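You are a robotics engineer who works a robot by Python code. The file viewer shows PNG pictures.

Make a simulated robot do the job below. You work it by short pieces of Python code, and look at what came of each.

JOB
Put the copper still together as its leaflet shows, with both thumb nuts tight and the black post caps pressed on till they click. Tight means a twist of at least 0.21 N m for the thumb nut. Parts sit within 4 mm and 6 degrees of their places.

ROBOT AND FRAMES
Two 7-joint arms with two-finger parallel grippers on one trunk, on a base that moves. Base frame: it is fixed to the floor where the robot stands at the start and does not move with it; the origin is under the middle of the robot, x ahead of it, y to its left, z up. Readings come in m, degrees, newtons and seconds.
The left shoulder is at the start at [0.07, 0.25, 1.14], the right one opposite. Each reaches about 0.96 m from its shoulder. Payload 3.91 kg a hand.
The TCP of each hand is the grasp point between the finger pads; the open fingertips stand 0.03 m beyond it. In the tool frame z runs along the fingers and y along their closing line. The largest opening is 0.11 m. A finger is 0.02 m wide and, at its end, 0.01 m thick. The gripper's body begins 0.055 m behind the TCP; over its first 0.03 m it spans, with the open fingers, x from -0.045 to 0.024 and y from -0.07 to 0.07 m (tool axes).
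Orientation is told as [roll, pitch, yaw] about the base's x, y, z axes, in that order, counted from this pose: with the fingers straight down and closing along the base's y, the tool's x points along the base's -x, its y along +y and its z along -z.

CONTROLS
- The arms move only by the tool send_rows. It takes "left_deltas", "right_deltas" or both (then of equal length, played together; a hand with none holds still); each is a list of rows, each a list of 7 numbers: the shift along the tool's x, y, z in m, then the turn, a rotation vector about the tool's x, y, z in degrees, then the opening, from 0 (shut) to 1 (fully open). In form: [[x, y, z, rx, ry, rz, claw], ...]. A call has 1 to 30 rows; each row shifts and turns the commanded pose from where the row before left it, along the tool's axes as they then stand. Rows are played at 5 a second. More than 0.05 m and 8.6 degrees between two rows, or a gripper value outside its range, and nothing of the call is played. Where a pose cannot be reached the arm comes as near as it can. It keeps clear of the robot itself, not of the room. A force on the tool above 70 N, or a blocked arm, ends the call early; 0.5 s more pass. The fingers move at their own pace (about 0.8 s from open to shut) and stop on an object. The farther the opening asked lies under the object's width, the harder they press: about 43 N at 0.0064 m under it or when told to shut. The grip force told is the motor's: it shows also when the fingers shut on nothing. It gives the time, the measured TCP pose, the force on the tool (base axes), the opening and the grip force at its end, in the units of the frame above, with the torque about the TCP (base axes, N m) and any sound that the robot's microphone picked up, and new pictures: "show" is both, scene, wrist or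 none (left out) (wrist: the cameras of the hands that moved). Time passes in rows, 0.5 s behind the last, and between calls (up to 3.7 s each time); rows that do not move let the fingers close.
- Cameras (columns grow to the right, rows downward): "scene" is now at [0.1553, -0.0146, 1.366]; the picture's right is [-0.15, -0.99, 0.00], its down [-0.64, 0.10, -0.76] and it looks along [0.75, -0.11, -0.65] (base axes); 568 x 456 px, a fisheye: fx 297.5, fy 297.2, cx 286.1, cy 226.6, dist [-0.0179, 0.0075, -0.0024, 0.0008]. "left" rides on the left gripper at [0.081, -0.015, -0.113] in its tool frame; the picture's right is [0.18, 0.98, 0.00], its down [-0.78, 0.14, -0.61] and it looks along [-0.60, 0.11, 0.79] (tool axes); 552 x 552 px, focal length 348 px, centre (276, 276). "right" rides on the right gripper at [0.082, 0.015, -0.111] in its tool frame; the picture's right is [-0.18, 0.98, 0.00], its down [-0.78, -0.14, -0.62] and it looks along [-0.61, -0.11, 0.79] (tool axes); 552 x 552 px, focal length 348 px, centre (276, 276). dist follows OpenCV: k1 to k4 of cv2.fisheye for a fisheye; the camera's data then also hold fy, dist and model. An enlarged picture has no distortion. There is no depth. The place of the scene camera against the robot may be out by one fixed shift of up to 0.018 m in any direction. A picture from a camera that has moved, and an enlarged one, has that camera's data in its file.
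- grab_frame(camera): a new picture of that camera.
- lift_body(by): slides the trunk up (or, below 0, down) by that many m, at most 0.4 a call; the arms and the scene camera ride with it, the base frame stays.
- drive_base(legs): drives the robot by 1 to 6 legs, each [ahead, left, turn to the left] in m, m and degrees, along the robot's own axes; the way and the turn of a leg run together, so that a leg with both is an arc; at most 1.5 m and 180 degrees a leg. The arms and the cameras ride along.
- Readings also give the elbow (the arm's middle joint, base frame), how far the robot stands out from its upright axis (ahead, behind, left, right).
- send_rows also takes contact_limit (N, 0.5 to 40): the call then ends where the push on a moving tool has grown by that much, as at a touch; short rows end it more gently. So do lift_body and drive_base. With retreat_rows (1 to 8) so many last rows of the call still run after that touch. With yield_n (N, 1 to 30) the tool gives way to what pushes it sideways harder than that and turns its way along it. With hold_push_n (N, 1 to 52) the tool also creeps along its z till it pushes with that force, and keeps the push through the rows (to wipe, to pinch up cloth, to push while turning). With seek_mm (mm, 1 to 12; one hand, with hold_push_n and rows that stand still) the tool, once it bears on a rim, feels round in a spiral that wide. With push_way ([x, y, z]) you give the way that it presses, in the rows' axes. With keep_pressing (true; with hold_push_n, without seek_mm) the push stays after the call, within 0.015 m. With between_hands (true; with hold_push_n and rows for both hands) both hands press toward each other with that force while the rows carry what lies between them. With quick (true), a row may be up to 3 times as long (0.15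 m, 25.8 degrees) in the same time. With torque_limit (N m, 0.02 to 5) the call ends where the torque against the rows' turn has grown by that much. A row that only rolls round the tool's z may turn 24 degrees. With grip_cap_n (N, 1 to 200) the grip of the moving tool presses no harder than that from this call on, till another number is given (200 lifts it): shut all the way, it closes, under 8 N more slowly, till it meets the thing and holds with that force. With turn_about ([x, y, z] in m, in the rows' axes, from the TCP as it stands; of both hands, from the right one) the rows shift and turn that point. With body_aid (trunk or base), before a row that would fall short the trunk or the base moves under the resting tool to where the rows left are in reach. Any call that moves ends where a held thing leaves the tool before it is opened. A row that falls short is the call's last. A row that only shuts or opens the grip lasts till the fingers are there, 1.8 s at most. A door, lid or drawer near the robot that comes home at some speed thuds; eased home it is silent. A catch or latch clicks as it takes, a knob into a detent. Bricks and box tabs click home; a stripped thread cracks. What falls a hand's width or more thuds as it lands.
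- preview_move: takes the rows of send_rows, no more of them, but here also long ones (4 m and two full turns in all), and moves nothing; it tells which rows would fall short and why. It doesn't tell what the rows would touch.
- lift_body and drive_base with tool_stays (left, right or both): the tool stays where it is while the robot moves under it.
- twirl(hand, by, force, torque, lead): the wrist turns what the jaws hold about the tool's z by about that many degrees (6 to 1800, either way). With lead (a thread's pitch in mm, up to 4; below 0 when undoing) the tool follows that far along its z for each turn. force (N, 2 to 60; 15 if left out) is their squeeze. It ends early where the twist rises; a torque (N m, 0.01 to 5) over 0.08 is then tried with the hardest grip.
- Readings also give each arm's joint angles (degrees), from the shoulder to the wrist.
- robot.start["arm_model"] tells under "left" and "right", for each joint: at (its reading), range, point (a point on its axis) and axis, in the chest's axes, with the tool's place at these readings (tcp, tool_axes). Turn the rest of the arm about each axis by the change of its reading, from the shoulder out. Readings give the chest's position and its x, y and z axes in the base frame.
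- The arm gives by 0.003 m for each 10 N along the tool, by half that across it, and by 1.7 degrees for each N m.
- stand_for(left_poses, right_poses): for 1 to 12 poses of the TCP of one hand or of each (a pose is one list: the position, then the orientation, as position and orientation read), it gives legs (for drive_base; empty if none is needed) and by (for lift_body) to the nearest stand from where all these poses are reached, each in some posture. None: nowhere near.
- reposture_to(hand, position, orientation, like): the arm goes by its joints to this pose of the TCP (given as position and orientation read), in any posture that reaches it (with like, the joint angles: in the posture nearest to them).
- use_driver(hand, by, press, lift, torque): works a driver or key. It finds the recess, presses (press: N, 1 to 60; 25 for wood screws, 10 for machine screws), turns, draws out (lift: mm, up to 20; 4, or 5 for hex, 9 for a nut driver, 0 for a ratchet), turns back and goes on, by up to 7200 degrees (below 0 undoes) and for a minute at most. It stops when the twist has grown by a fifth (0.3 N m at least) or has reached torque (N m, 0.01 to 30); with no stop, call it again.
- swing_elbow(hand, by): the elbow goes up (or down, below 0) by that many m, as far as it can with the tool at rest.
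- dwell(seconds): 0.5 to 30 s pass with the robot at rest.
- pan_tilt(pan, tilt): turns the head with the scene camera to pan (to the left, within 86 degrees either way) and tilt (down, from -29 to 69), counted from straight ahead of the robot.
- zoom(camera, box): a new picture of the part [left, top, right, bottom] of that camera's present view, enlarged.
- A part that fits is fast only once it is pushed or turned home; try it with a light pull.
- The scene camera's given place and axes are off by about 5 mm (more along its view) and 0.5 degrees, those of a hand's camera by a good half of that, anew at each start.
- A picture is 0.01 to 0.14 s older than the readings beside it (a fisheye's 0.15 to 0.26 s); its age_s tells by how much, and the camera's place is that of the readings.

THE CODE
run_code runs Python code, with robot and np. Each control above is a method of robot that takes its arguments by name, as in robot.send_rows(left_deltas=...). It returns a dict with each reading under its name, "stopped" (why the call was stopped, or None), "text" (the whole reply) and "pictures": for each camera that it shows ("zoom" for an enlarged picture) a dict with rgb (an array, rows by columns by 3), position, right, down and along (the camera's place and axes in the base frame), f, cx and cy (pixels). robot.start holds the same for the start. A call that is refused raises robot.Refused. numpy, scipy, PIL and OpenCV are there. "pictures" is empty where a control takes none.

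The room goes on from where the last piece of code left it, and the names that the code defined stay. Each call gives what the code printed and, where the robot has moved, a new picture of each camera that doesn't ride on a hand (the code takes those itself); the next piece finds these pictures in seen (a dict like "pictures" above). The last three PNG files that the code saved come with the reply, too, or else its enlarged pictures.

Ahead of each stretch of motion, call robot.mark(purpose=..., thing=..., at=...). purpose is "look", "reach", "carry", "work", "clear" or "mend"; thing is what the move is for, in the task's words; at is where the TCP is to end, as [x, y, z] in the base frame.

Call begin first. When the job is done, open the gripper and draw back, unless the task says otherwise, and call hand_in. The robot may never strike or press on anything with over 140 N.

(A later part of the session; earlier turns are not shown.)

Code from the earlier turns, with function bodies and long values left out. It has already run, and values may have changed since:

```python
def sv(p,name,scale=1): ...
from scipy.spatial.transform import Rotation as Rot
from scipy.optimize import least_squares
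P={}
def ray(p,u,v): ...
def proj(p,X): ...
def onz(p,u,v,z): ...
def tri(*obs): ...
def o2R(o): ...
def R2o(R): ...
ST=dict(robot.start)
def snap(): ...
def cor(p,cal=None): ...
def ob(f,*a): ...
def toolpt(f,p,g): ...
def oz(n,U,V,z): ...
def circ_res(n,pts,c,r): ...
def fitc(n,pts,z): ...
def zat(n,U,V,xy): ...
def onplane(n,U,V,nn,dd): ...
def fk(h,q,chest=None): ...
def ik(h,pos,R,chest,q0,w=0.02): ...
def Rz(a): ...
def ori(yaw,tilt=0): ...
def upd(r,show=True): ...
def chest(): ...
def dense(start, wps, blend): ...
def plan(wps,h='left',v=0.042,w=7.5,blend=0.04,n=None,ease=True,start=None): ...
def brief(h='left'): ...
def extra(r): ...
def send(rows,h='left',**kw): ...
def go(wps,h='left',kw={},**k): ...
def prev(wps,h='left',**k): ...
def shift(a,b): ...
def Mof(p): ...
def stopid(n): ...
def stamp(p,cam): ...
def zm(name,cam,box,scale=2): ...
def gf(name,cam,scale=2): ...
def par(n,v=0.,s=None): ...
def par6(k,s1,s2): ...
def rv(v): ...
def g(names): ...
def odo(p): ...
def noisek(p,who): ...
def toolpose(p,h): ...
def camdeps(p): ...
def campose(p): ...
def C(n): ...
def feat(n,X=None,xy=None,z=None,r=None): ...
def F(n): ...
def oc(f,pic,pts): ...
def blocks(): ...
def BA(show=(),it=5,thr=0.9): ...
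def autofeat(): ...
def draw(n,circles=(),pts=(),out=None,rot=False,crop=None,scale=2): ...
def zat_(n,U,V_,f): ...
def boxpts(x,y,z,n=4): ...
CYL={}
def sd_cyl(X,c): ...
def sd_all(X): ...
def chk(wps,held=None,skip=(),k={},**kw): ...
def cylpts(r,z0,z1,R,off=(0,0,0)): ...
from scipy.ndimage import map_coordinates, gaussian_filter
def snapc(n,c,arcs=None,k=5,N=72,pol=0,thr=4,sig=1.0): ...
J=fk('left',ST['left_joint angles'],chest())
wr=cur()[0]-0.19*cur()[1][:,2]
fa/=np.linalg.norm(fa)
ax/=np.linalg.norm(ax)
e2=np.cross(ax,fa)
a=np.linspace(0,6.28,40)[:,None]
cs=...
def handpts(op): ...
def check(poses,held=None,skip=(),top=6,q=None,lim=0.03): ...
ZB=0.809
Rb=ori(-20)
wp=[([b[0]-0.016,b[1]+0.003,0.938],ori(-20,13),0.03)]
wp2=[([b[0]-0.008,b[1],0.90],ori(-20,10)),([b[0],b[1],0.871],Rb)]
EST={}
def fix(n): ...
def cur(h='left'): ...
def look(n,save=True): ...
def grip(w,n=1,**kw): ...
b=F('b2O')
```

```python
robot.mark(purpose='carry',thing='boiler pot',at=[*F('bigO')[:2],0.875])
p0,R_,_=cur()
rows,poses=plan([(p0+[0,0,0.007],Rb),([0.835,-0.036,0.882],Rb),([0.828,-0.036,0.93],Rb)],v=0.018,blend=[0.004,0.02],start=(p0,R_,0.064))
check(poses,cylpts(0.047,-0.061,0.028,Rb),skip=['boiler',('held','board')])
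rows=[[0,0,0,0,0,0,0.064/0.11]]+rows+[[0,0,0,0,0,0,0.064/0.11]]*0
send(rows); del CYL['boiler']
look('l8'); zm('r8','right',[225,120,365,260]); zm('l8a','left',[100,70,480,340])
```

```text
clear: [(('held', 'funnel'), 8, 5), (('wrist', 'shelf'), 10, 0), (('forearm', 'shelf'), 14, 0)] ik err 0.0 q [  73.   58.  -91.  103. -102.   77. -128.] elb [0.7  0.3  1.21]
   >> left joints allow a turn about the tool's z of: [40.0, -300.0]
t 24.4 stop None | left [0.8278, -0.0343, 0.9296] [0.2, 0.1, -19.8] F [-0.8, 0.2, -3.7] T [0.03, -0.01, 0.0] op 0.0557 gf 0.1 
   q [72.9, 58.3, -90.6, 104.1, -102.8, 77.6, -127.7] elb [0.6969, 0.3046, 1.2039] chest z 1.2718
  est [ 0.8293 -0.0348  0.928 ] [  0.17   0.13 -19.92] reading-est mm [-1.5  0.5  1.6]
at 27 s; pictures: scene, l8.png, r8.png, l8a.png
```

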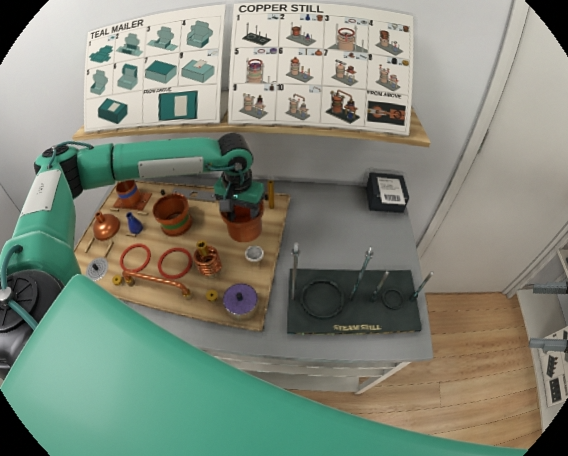

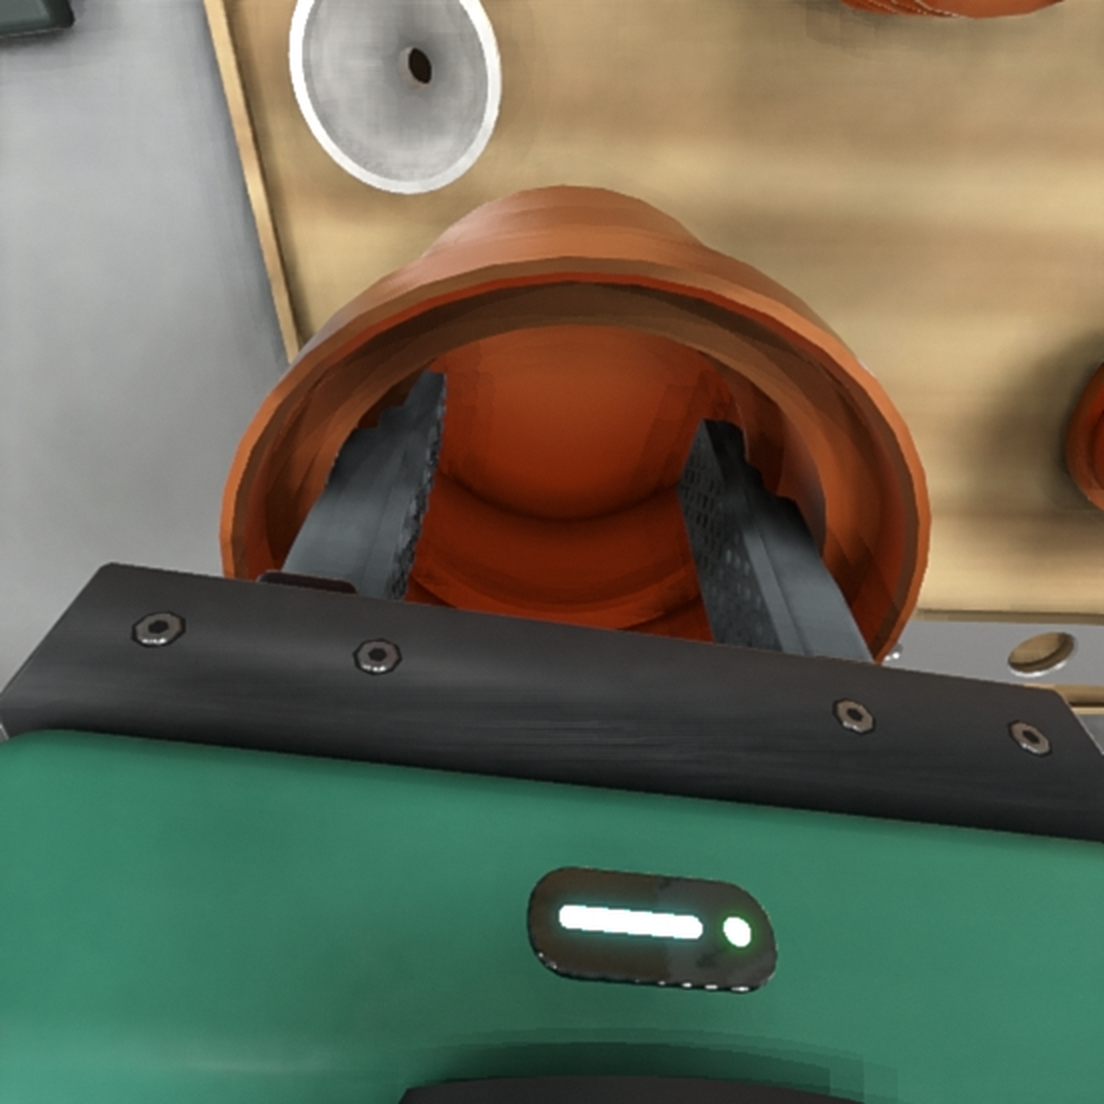

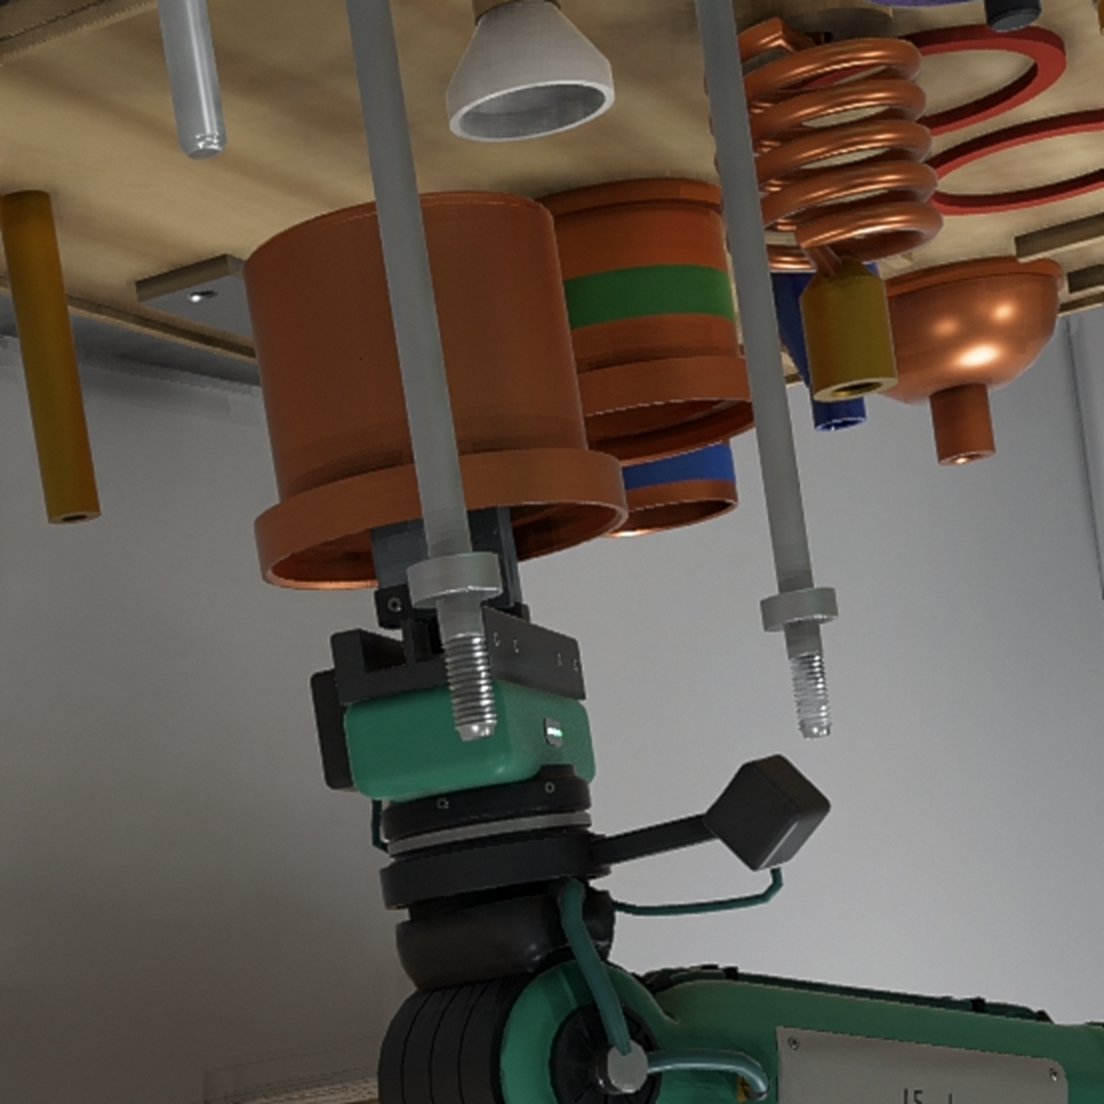

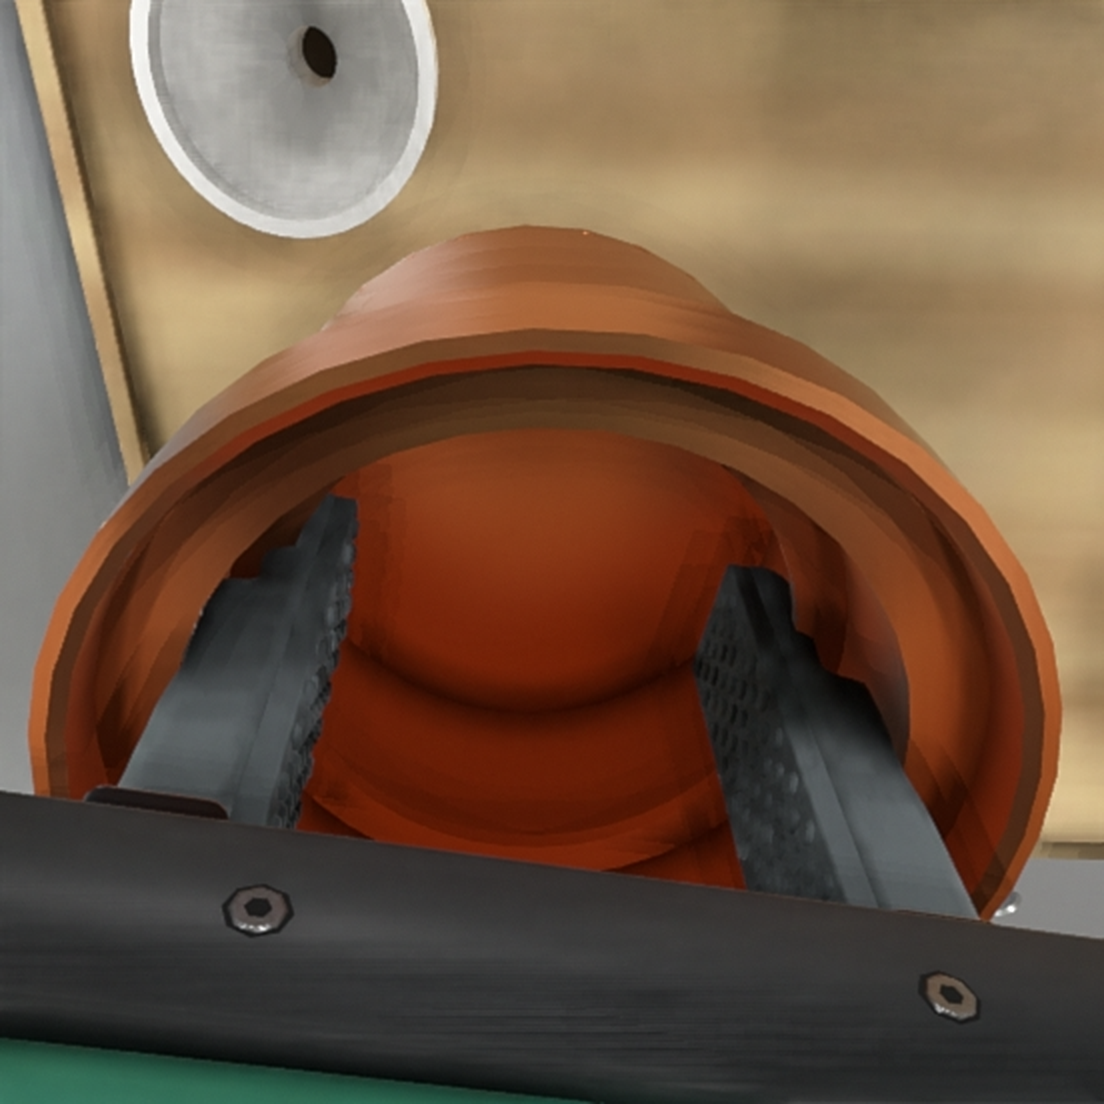

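```python
def snapX(q,Xf,arcs,k,N=90,pol=0,thr=4):
    im=q.setdefault('sm',gaussian_filter(q['rgb'].astype(float),(0.8,0.8,0)))
    a=np.linspace(0,360,N,endpoint=False)
    if arcs: a=np.array([x for x in a if any((x-l)%360<=(h-l) for l,h in arcs)])
    a=np.radians(a); u=proj(q,Xf(a,1)); t=proj(q,Xf(a+0.01,1))-u; t/=np.linalg.norm(t,axis=1)[:,None]; nn=np.c_[t[:,1],-t[:,0]]
    nn*=np.sign(((proj(q,Xf(a,1.01))-u)*nn).sum(1))[:,None]; s=np.arange(-k,k+.01,0.25); out=[]
    for ai,ui,ni,ti in zip(a,u,nn,t):
        if not(k+3<ui[0]<im.shape[1]-k-3 and k+3<ui[1]<im.shape[0]-k-3): continue
        pr=0
        for w in(-1.2,0,1.2):
            pts=ui+s[:,None]*ni+w*ti; pr=pr+np.stack([map_coordinates(im[...,ch],[pts[:,1]-.5,pts[:,0]-.5],order=1) for ch in range(3)],1)/3
        gd=np.gradient(pr,0.25,axis=0); m=gaussian_filter(np.linalg.norm(gd,axis=1) if pol==0 else pol*gd.sum(1)/1.7,2); j=m.argmax()
        if 1<j<len(s)-2 and m[j]>thr: out.append((ai,ui+s[j]*ni,ni))
    return out
def circX(x,dz,r):
    R=rv(np.array([x[3],x[4],0])); return lambda a,s:x[:3]+np.c_[r*s*np.cos(a),r*s*np.sin(a),np.full(len(a),dz)]@R.T
def fitobj(x0,items,sig=(0.005,0.005,0.001,0.01,0.01),ks=(8,4,2.5),out=None,extra_c=()):
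    # items: (pic,dz,r,arcs or list of clicked pts)
    x0=np.r_[x0,np.zeros(5-len(x0))]; x=x0.copy(); Q={i[0]:C(i[0]) for i in items}
    for k in ks:
        E=[]
        for it in items:
            n,dz,r,arcs=it[:4]; Xf=circX(x,dz,r)
            if len(it)>4 and it[4]=='pts':
                aa=np.linspace(0,2*np.pi,720); U=proj(Q[n],Xf(aa,1)); e=[]
                for uv in np.array(arcs)/2:
                    j=np.linalg.norm(U-uv,axis=1).argmin(); t=proj(Q[n],Xf(aa[j:j+1]+.01,1))[0]-U[j]; t/=np.linalg.norm(t); e.append((aa[j],uv,np.array([t[1],-t[0]])))
            else: e=snapX(Q[n],Xf,arcs,k,pol=it[4] if len(it)>4 else 0)
            E.append(e)
        def res(x):
            r_=[]
            for it,e in zip(items,E):
                if e: r_+=list(((proj(Q[it[0]],circX(x,it[1],it[2])(np.array([i[0] for i in e]),1))-[i[1] for i in e])*[i[2] for i in e]).sum(1)/(1.0*max(1,np.sqrt(len(e)/8))))
            return np.r_[r_,(x-x0)/sig]
        s=least_squares(res,x,loss='soft_l1',f_scale=0.7,x_scale=0.001); x=s.x
    sd=np.sqrt(np.diag(np.linalg.inv(s.jac.T@s.jac)))
    print('  fit',x[:3],'tilt',np.degrees(x[3:]).round(2),'sd',(sd[:3]*1e3).round(1),np.degrees(sd[3:]).round(1),'n',[len(e) for e in E],'rms',np.sqrt(np.mean(s.fun[:-5]**2)).round(2))
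    for n in Q:
        draw(n,[circX(x,i[1],i[2])(np.linspace(0,6.283,60),1) for i in items if i[0]==n]+list(extra_c),rot=False)
    return x
HELD={}
def sethold(x,n):
    t,R=toolpose(P[n],'left'); HELD['p']=R.T@(x[:3]-t); HELD['a']=R.T@rv(np.array([x[3],x[4],0]))[:,2]; print('  held mm',(HELD['p']*1e3).round(1),'axis',HELD['a'])
def place_pose(X,R,level=True):
    if level:
        a=R@HELD['a']; R=rv(np.cross(a,[0,0,1]))@R
    return np.array(X)-R@HELD['p'],R
t,R=toolpose(P['l7'],'left')
x=fitobj([b[0],b[1],0.8983],[('l7',0,0.0558,[(40,85),(235,275)]),('l7',-0.0894,0.0466,[(125,195)])],sig=(.004,.004,.0007,.004,.004)); sethold(x,'l7')
t8,R8=toolpose(P['l8'],'left'); x0=t8+R8@HELD['p']
x=fitobj(x0,[('l8',0,0.0558,[(40,85),(235,275)]),('l8',-0.0894,0.0466,[(125,195)]),('l8a',0,0.0558,[(40,85),(235,275)]),('l8a',-0.0894,0.0466,[(125,195)]),('l8a',0,0.0558,[(540,328),(400,345),(680,346)],'pts')],sig=(.002,.002,.001,.01,.01)); sethold(x,'l8')
Rt=ori(-68); tp_,Rt2=place_pose([*F('bigO')[:2],0.9035],Rt,False); print(tp_)
wp=[([0.80,-0.06,1.10],ori(-35)),([tp_[0]+0.01,tp_[1]+0.01,1.14],Rt),([tp_[0],tp_[1],0.98],Rt)]
pot=np.vstack([cylpts(0.047,-0.061,0.028,Rb),cylpts(0.056,0.014,0.028,Rb)])
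chk(wp+[(tp_,Rt)],pot,skip=[('held','board')],k=dict(blend=[0.06,0.03,0.01]),top=10)
```

```text
fit [ 0.8935 -0.0342  0.8994] tilt [-0.18  0.06] sd [0.4 0.3 0.3] [0.4 0.3] n [10, 13] rms 0.89
  held mm [  0.1   4.3 -29.5] axis [ 0.0078  0.0037 -1.    ]
  fit [ 0.8288 -0.0291  0.9583] tilt [-3.76 -0.37] sd [0.2 0.3 0.3] [0.3 0.1] n [6, 17, 5, 16, 3] rms 2.27
  held mm [  2.5   5.3 -30.3] axis [ 0.0307  0.0624 -0.9976]
[ 0.6365 -0.2357  0.8732]
  clear: [(('forearm', 'rod1'), -5, 17), (('held', 'rod2c'), 3, 13), (('held', 'rod2'), 7, 14), (('body', 'rod2c'), 9, 14), (('held', 'rod1c'), 13, 13), (('body', 'rod2'), 13, 14), (('held', 'rod1'), 15, 12), (('forearm', 'rod1c'), 16, 17), (('ring', 'rod2c'), 19, 15), (('wrist', 'rod2'), 21, 17)] ik err 0.0 q [  70.   28.  -99.  109. -113.   79. -139.] elb [0.74 0.11 1.14]
   18 rows: every row is in reach
at 29 s; pictures: scene, l7.png, l8.png, l8a.png
```

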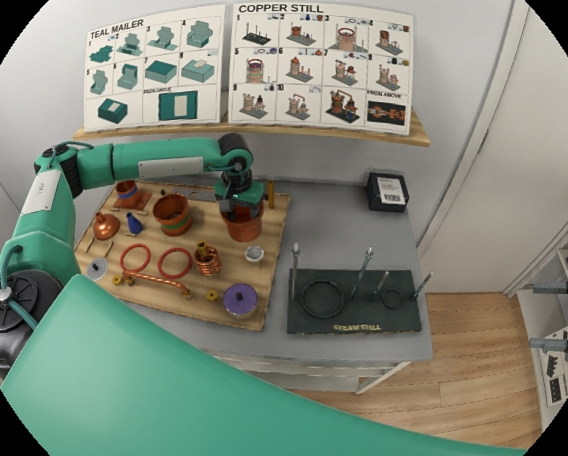

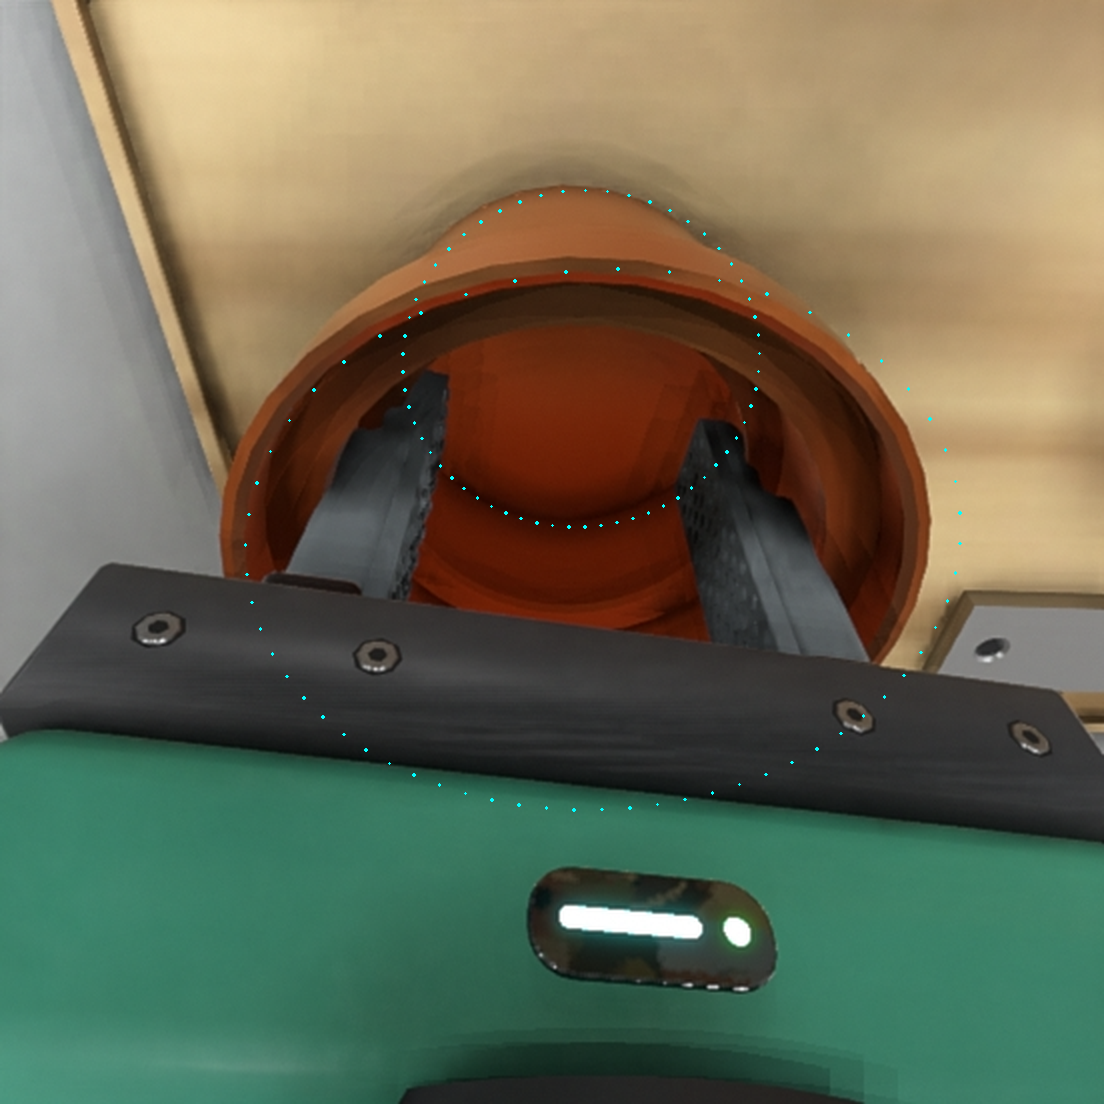

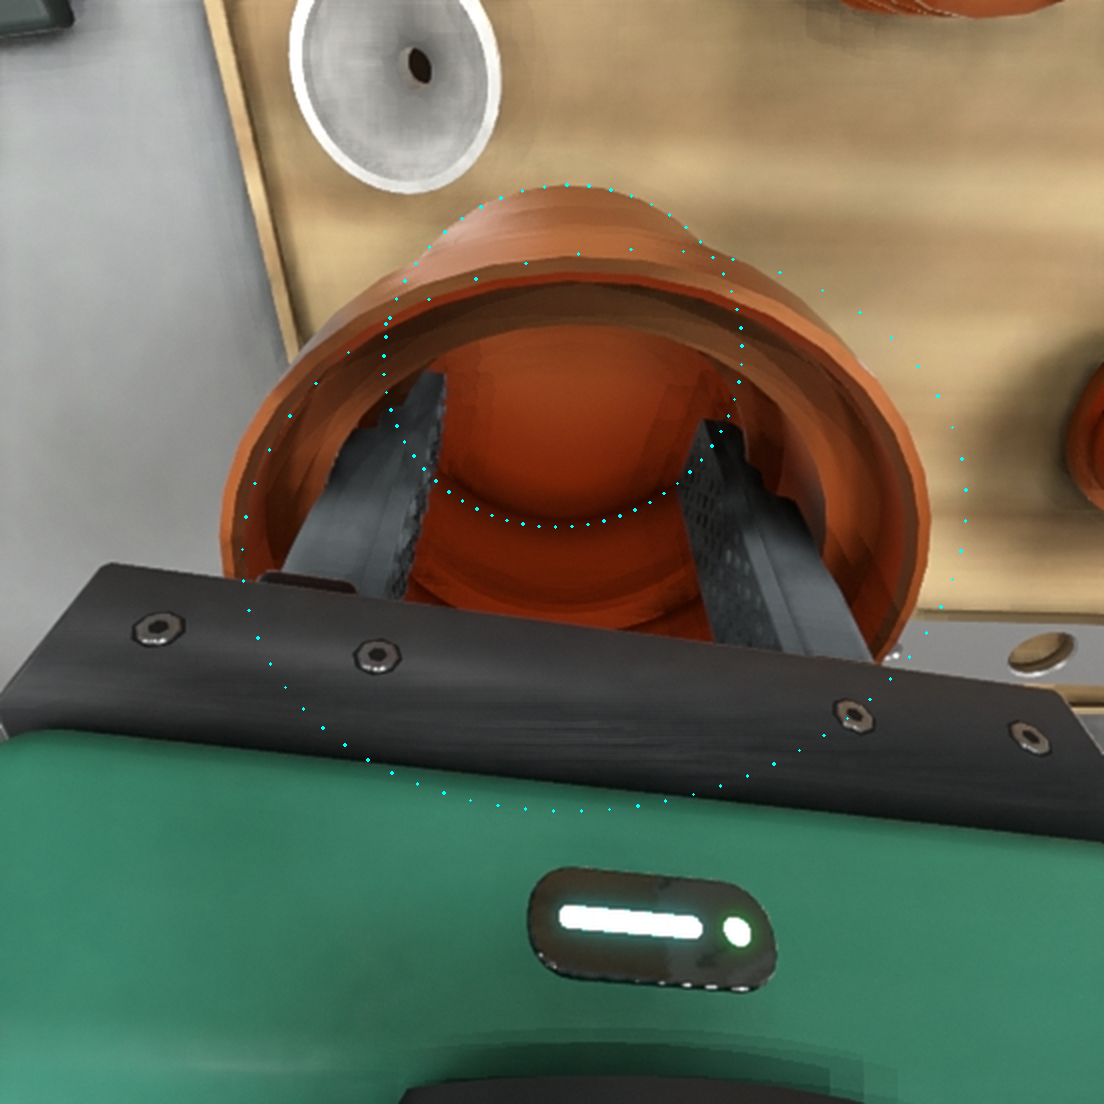

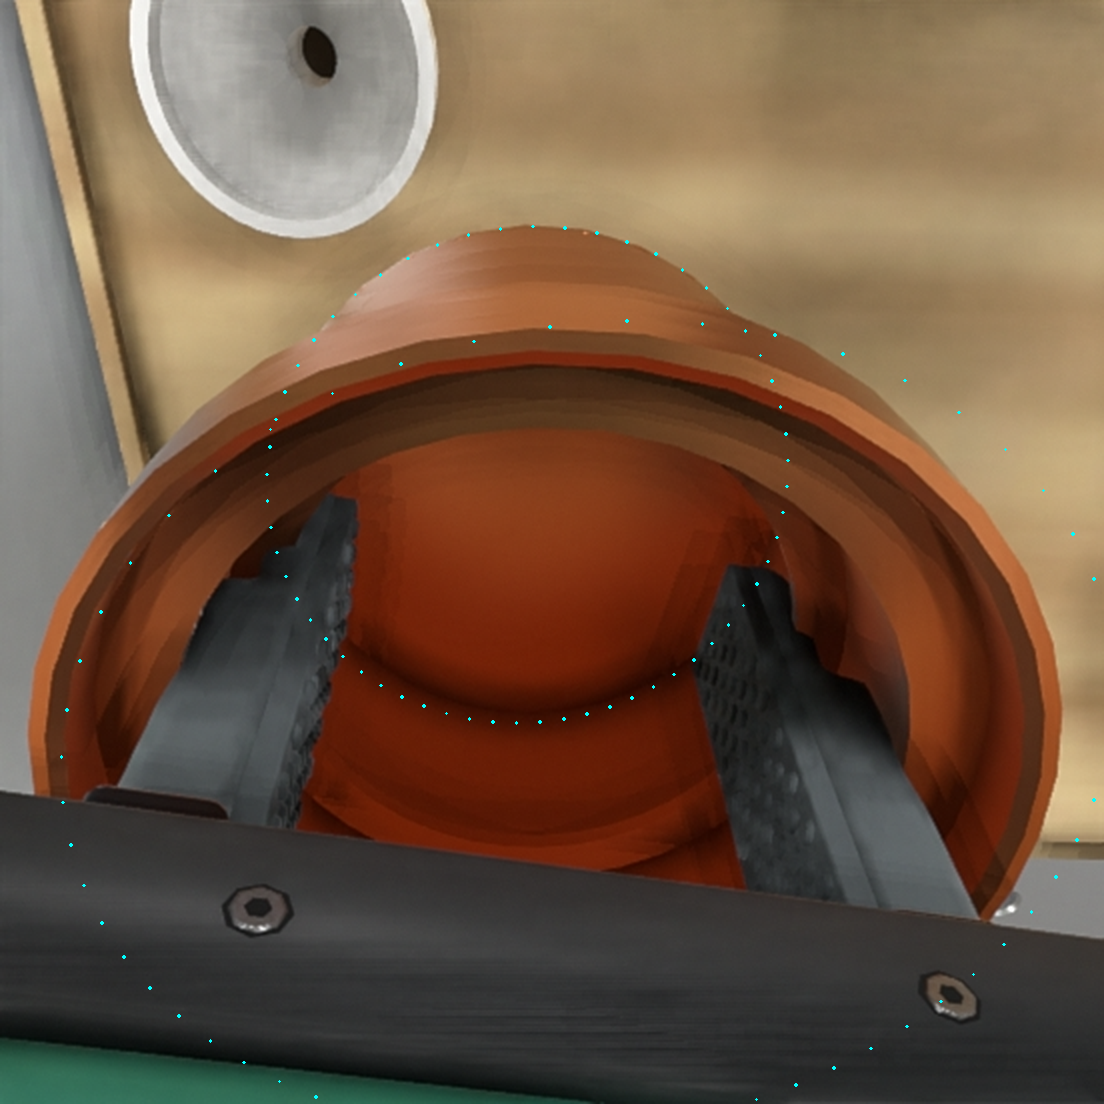

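```python
x=fitobj(t8+[0,0,0.0285],[('l8a',0,0.0558,[(29,735),(1061,720),(540,329),(1046,838),(1044,620),(56,615),(400,345),(680,346)],'pts'),('l8a',-0.0894,0.0466,[(540,226),(440,245),(640,248)],'pts')],sig=(.005,.005,.001,.01,.01)); sethold(x,'l8a')
tp_,Rt2=place_pose([*F('bigO')[:2],0.9035],Rt,False); print(tp_)
def elbow_q(p,R,q,dz):
    ch=chest(); q,_=ik('left',p,R,ch,q); z=fk('left',q,ch)[2][3][2]+dz
    def res(qq):
        t,Rt_,J=fk('left',qq,ch); return np.r_[(t-p)*1000,np.degrees(Rot.from_matrix(Rt_@R.T).as_rotvec())*3,(J[3][2]-z)*300]
    return least_squares(res,q).x
for dz in(0,0.08,0.12,0.16):
    q=elbow_q(np.array([*tp_[:2],0.98]),Rt,ST['left_joint angles'],dz); check([(np.array([*tp_[:2],z]),Rt,0.056) for z in np.linspace(0.98,0.874,6)],pot,skip=[('held','board')],q=q)
```

```text
fit [ 0.8291 -0.0349  0.956 ] tilt [ 0.34 -0.58] sd [0.2 0.2 0.3] [0.5 0.2] n [8, 3] rms 1.33
  held mm [  0.1  -0.1 -28.2] axis [ 0.0098 -0.006  -0.9999]
[ 0.6406 -0.2315  0.8753]
  clear: [(('forearm', 'rod1'), -5, 5), (('held', 'rod2c'), 8, 0), (('held', 'rod1c'), 10, 0), (('held', 'rod2'), 12, 0), (('body', 'rod2c'), 13, 1), (('held', 'rod1'), 14, 0)] ik err 0.0 q [  70.   29.  -99.  109. -113.   78. -139.] elb [0.74 0.12 1.15]
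  clear: [(('forearm', 'rod1'), 8, 5), (('held', 'rod2c'), 8, 0), (('held', 'rod1c'), 10, 0), (('held', 'rod2'), 12, 0), (('body', 'rod2c'), 13, 1), (('held', 'rod1'), 14, 0)] ik err 0.0 q [  83.   26. -115.  109. -107.   66. -135.] elb [0.76 0.08 1.22]
  clear: [(('held', 'rod2c'), 8, 0), (('held', 'rod1c'), 10, 0), (('held', 'rod2'), 12, 0), (('body', 'rod2c'), 13, 1), (('forearm', 'rod1'), 14, 5), (('held', 'rod1'), 14, 0)] ik err 0.0 q [  89.   23. -122.  109. -103.   60. -133.] elb [0.76 0.06 1.25]
  clear: [(('held', 'rod2c'), 8, 0), (('held', 'rod1c'), 10, 0), (('held', 'rod2'), 12, 0), (('body', 'rod2c'), 13, 1), (('held', 'rod1'), 14, 0), (('body', 'rod2'), 18, 0)] ik err 0.0 q [  94.   19. -129.  109. -100.   53. -131.] elb [0.76 0.04 1.29]
at 29 s; pictures: l8a.png
```

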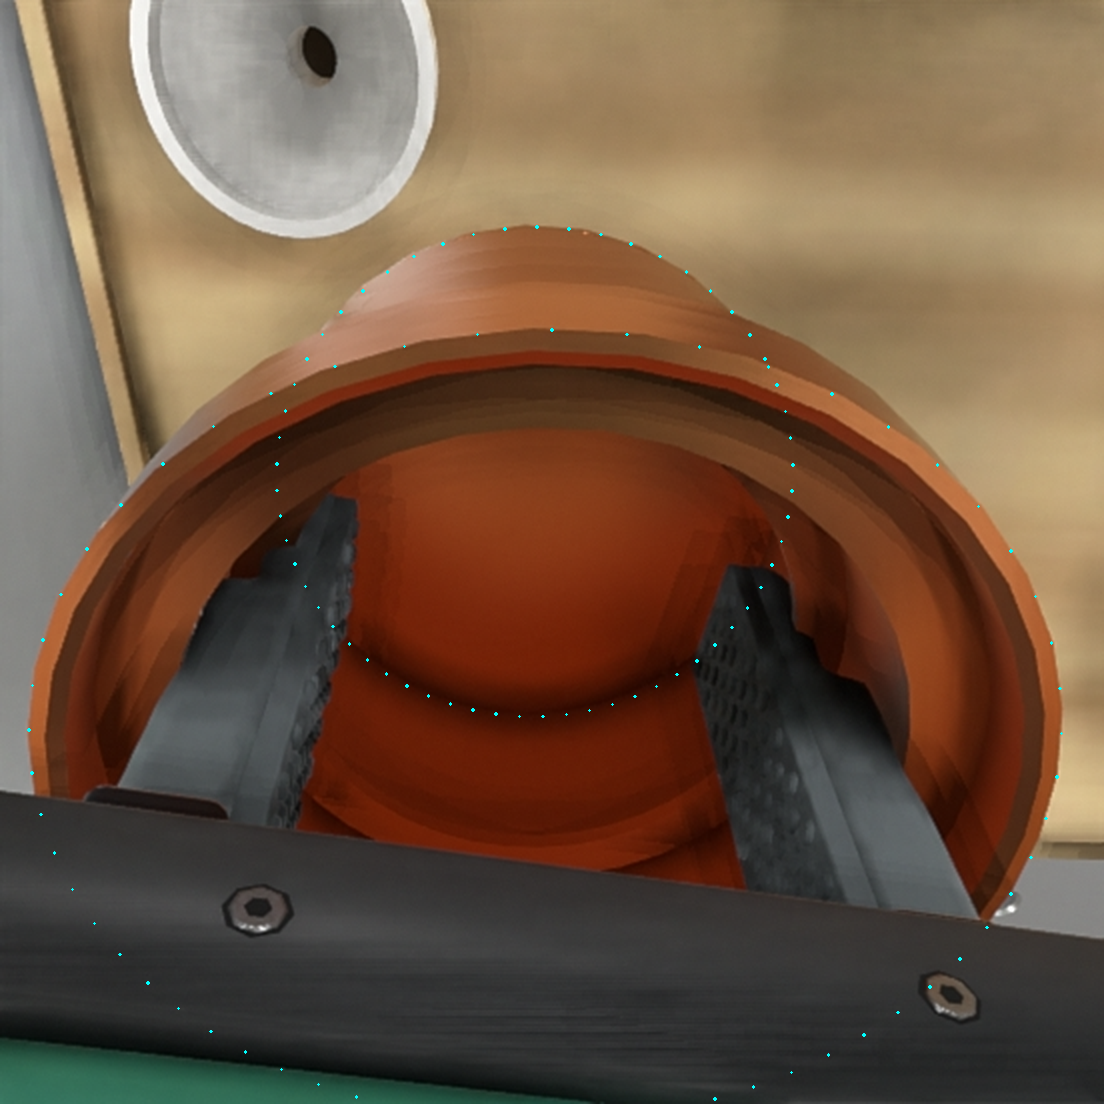

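```python
wp=[([0.80,-0.06,1.11],ori(-35)),([tp_[0],tp_[1],1.125],Rt)]
go(wp,blend=0.07)
r=upd(robot.swing_elbow(hand='left',by=0.14),False); extra(r); brief()
look('l9'); zm('s9','scene',[270,225,390,345]); zm('r9','right',[235,150,375,290])
draw('l9',['bigO','bigI'],['rod1','rod2','rod1b','rod2b','post1'])
```

```text
>> left joints allow a turn about the tool's z of: [30.0, -310.0]
t 33.6 stop None | left [0.6379, -0.2305, 1.1273] [0.4, -0.6, -67.6] F [0.8, -0.5, -4.5] T [0.01, -0.02, 0.0] op 0.0557 gf 0.1 
   q [91.2, 31.2, -83.6, 119.1, -86.5, 95.4, -134.7] elb [0.7574, 0.1197, 1.2789] chest z 1.2699
   err mm [-2.7  1.   2.3] deg [-0.4 -0.6  0.4] 12 rows
t 35.1 stop None | left [0.6381, -0.2299, 1.1259] [0.3, -0.3, -68.0] F [0.6, -0.4, -3.9] T [0.01, -0.01, 0.0] op 0.0557 gf 0.1 
   q [116.4, 28.3, -111.5, 119.0, -73.6, 72.1, -139.3] elb [0.731, 0.1127, 1.4268] chest z 1.2708
  est [ 0.6397 -0.2301  1.1255] [  0.28  -0.19 -68.11] reading-est mm [-1.6  0.2  0.4]
at 37 s; pictures: scene, s9.png, r9.png, l9.png
```

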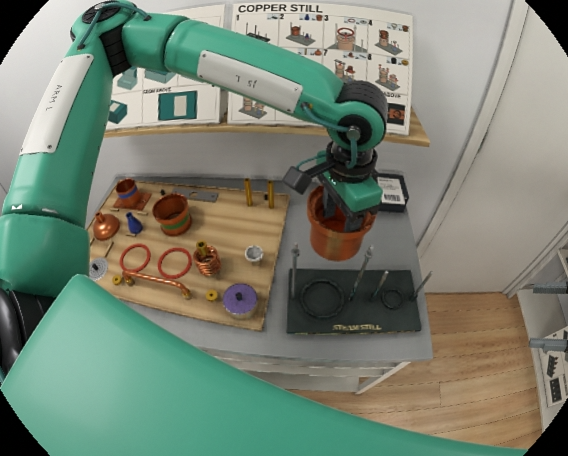

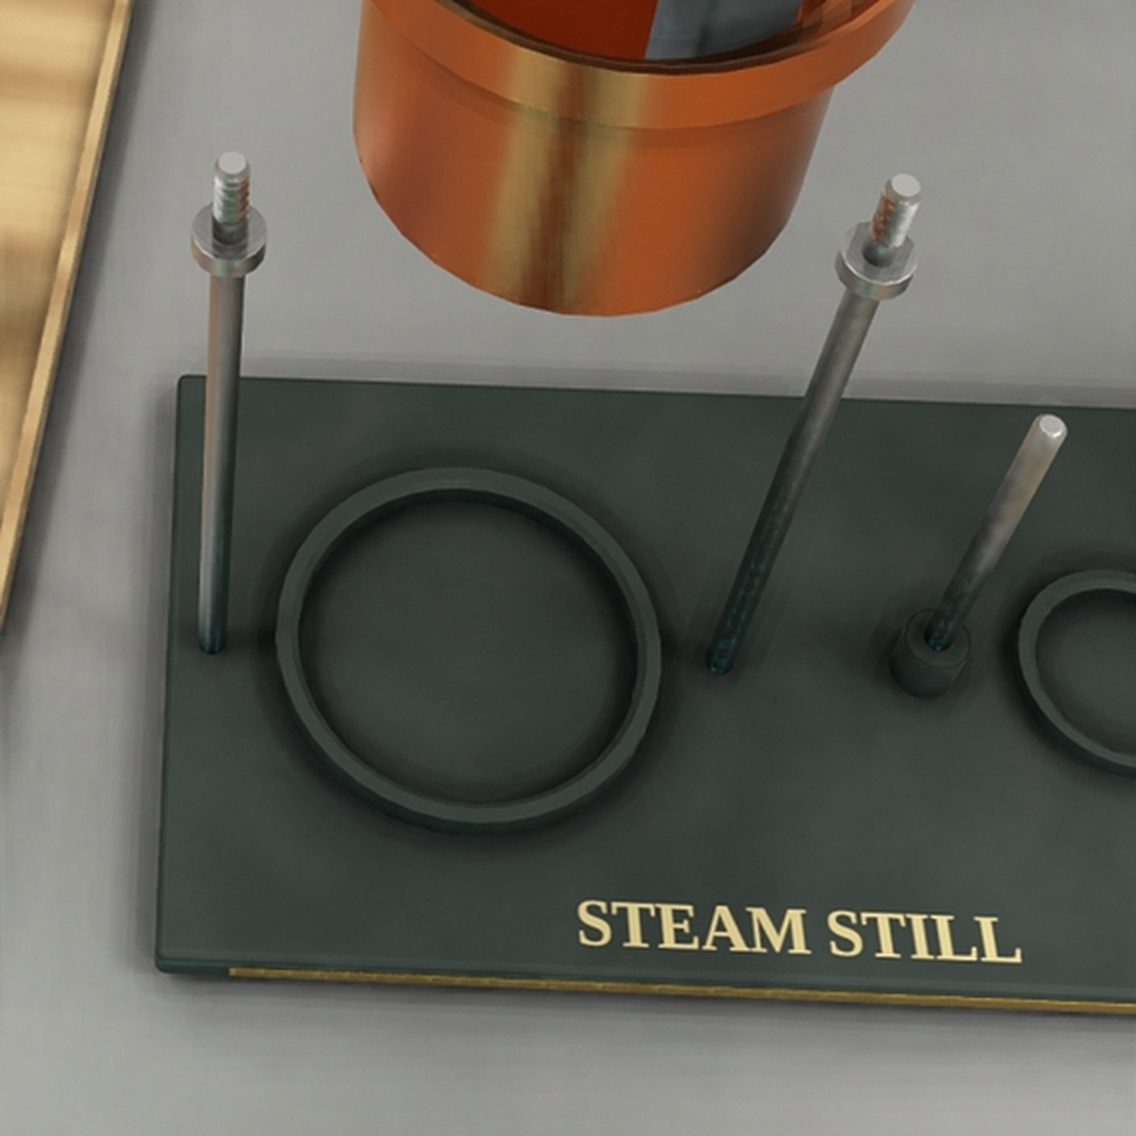

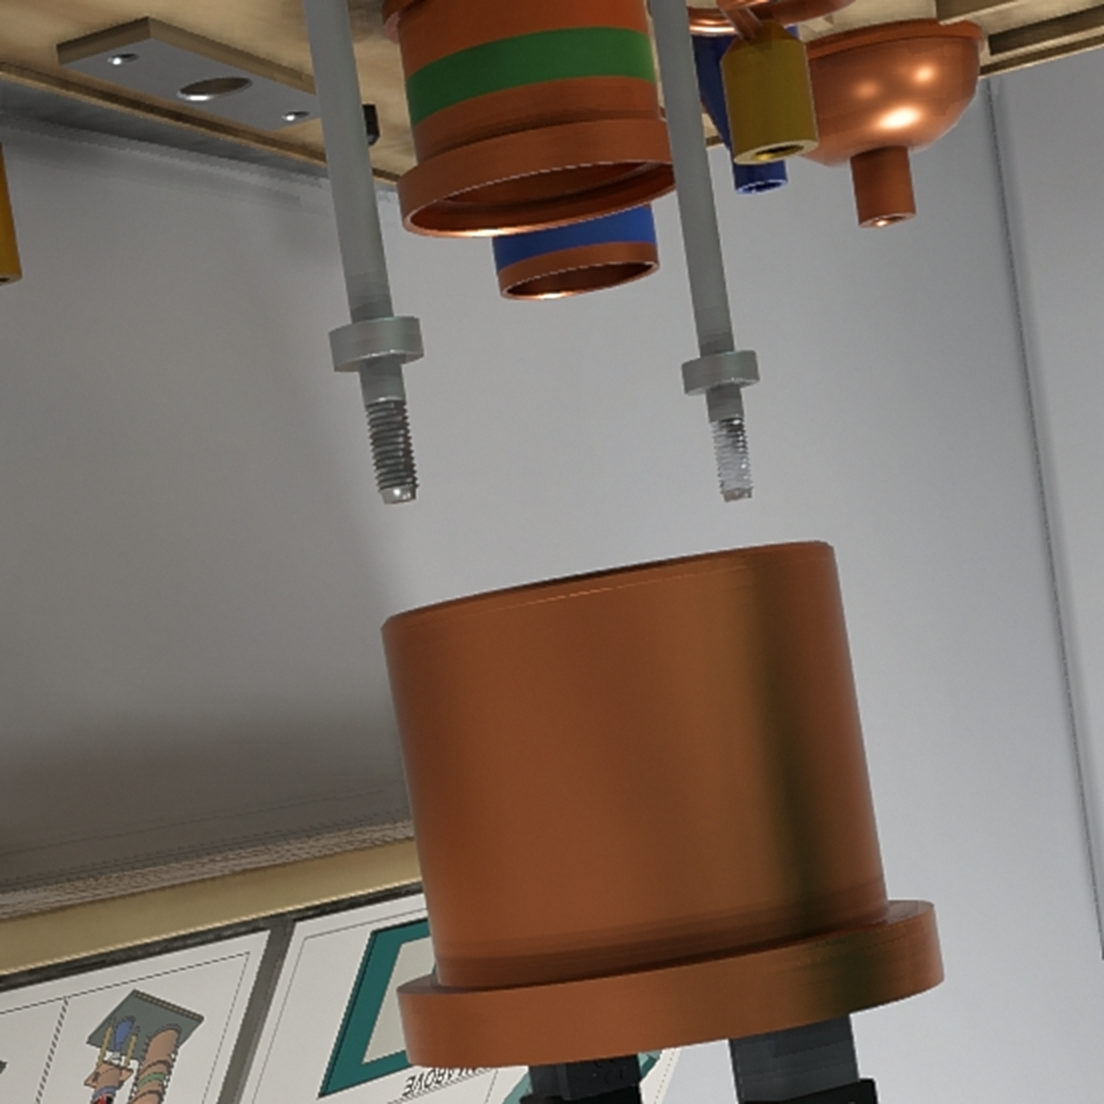

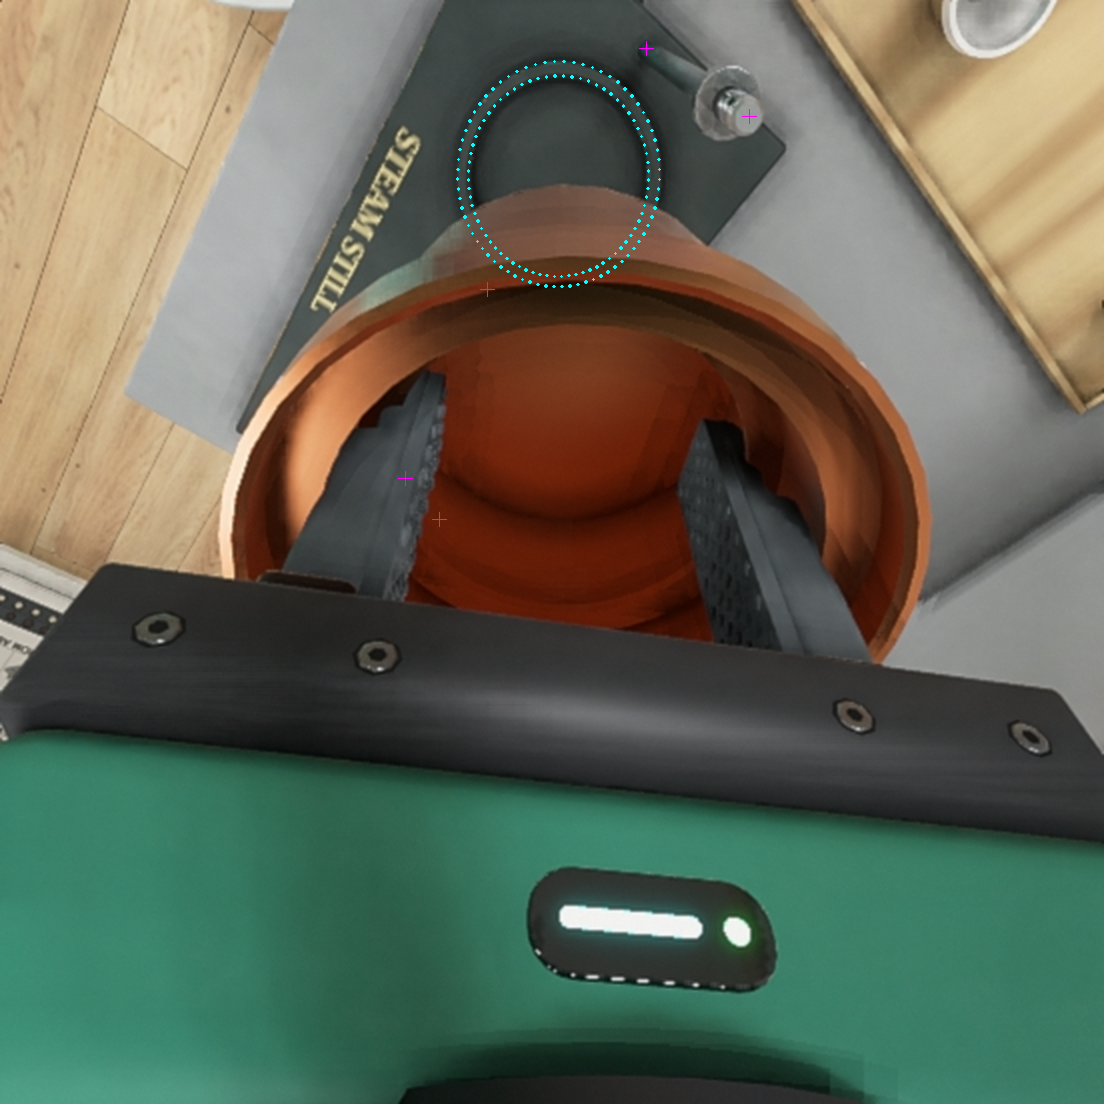

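```python
ob('rod1','l9',747,116,'s9',232,163,'r9',737,497); ob('rod2','s9',905,185,'r9',400,499); ob('post1','s9',1050,425); ob('rod1b','s9',210,642); ob('rod2b','s9',720,663); ob('coilS','r9',776,151); ob('yokeC','r9',213,89)
oc('bigO','s9',snapc('s9','bigO',[(-100,100)],k=3,N=36)); oc('bigI','s9',snapc('s9','bigI',[(-70,70)],k=3,N=36)); oc('bigI','l9',snapc('l9','bigI',[(30,200)],k=2.5,N=36,pol=1,thr=2))
BA(['cal','bigO','rod1','rod2'],thr=3); fix('l9')
ax0=(F('rod1')[:2]+F('rod2')[:2])/2; print(ax0)
go([([ax0[0],ax0[1]-0.0003,0.895],Rt)],v=0.03)
look('l10',False); zm('s10','scene',[270,235,390,355]); zm('r10','right',[235,30,365,160]); zm('r10b','right',[215,110,405,300])
```

```text
cost 322.3 n 633 N 257
scene [ 5.4  4.1 -6.9] [-0.19  0.22  0.01] +- [1.9 2.8 2.8] [0.06 0.06 0.05]
left [-3.2  1.   2.7] [-0.9  -0.05 -0.39] +- [0.2 0.9 0.8] [0.07 0.06 0.06]
right [-0.5  4.3  0.6] [0.09 0.08 0.21] +- [0.2 0.9 0.9] [0.06 0.06 0.06]
shift [-0.0022 -0.0034  0.0038] odo [-0.0014  0.0003  0.0002] G [ 0.0242 -0.0641  0.0254  0.0462  0.0097  0.0012  0.0302  0.0005]
rod1      [ 0.6453 -0.1594  1.0456] [0.5 0.5 1. ]
rod2      [ 0.6365 -0.3037  1.0457] [0.5 0.6 1. ]
bigO      [ 0.6404 -0.2315  0.8245  0.0541] [0.6 0.5 0.9 0.1]
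  est [ 0.6401 -0.2301  1.1256] [  0.29  -0.23 -68.11] reading-est mm [-2.   0.2  0.3]
[ 0.6409 -0.2316]
   >> left joints allow a turn about the tool's z of: [40.0, -310.0]
t 41.4 stop None | left [0.6389, -0.2331, 0.8974] [-0.2, -0.1, -68.0] F [0.6, 0.8, -4.4] T [-0.03, -0.01, 0.0] op 0.0557 gf 0.1 
   q [95.7, 21.1, -125.9, 112.0, -98.5, 56.6, -131.3] elb [0.7567, 0.0498, 1.2927] chest z 1.269
   err mm [-2.  -1.2  2.4] deg [-0.17  0.15 -0.  ] 10 rows
  est [ 0.6401 -0.2337  0.8962] [ -0.18  -0.   -68.14] reading-est mm [-1.2  0.6  1.2]
at 43 s; pictures: scene, s10.png, r10.png, r10b.png
```

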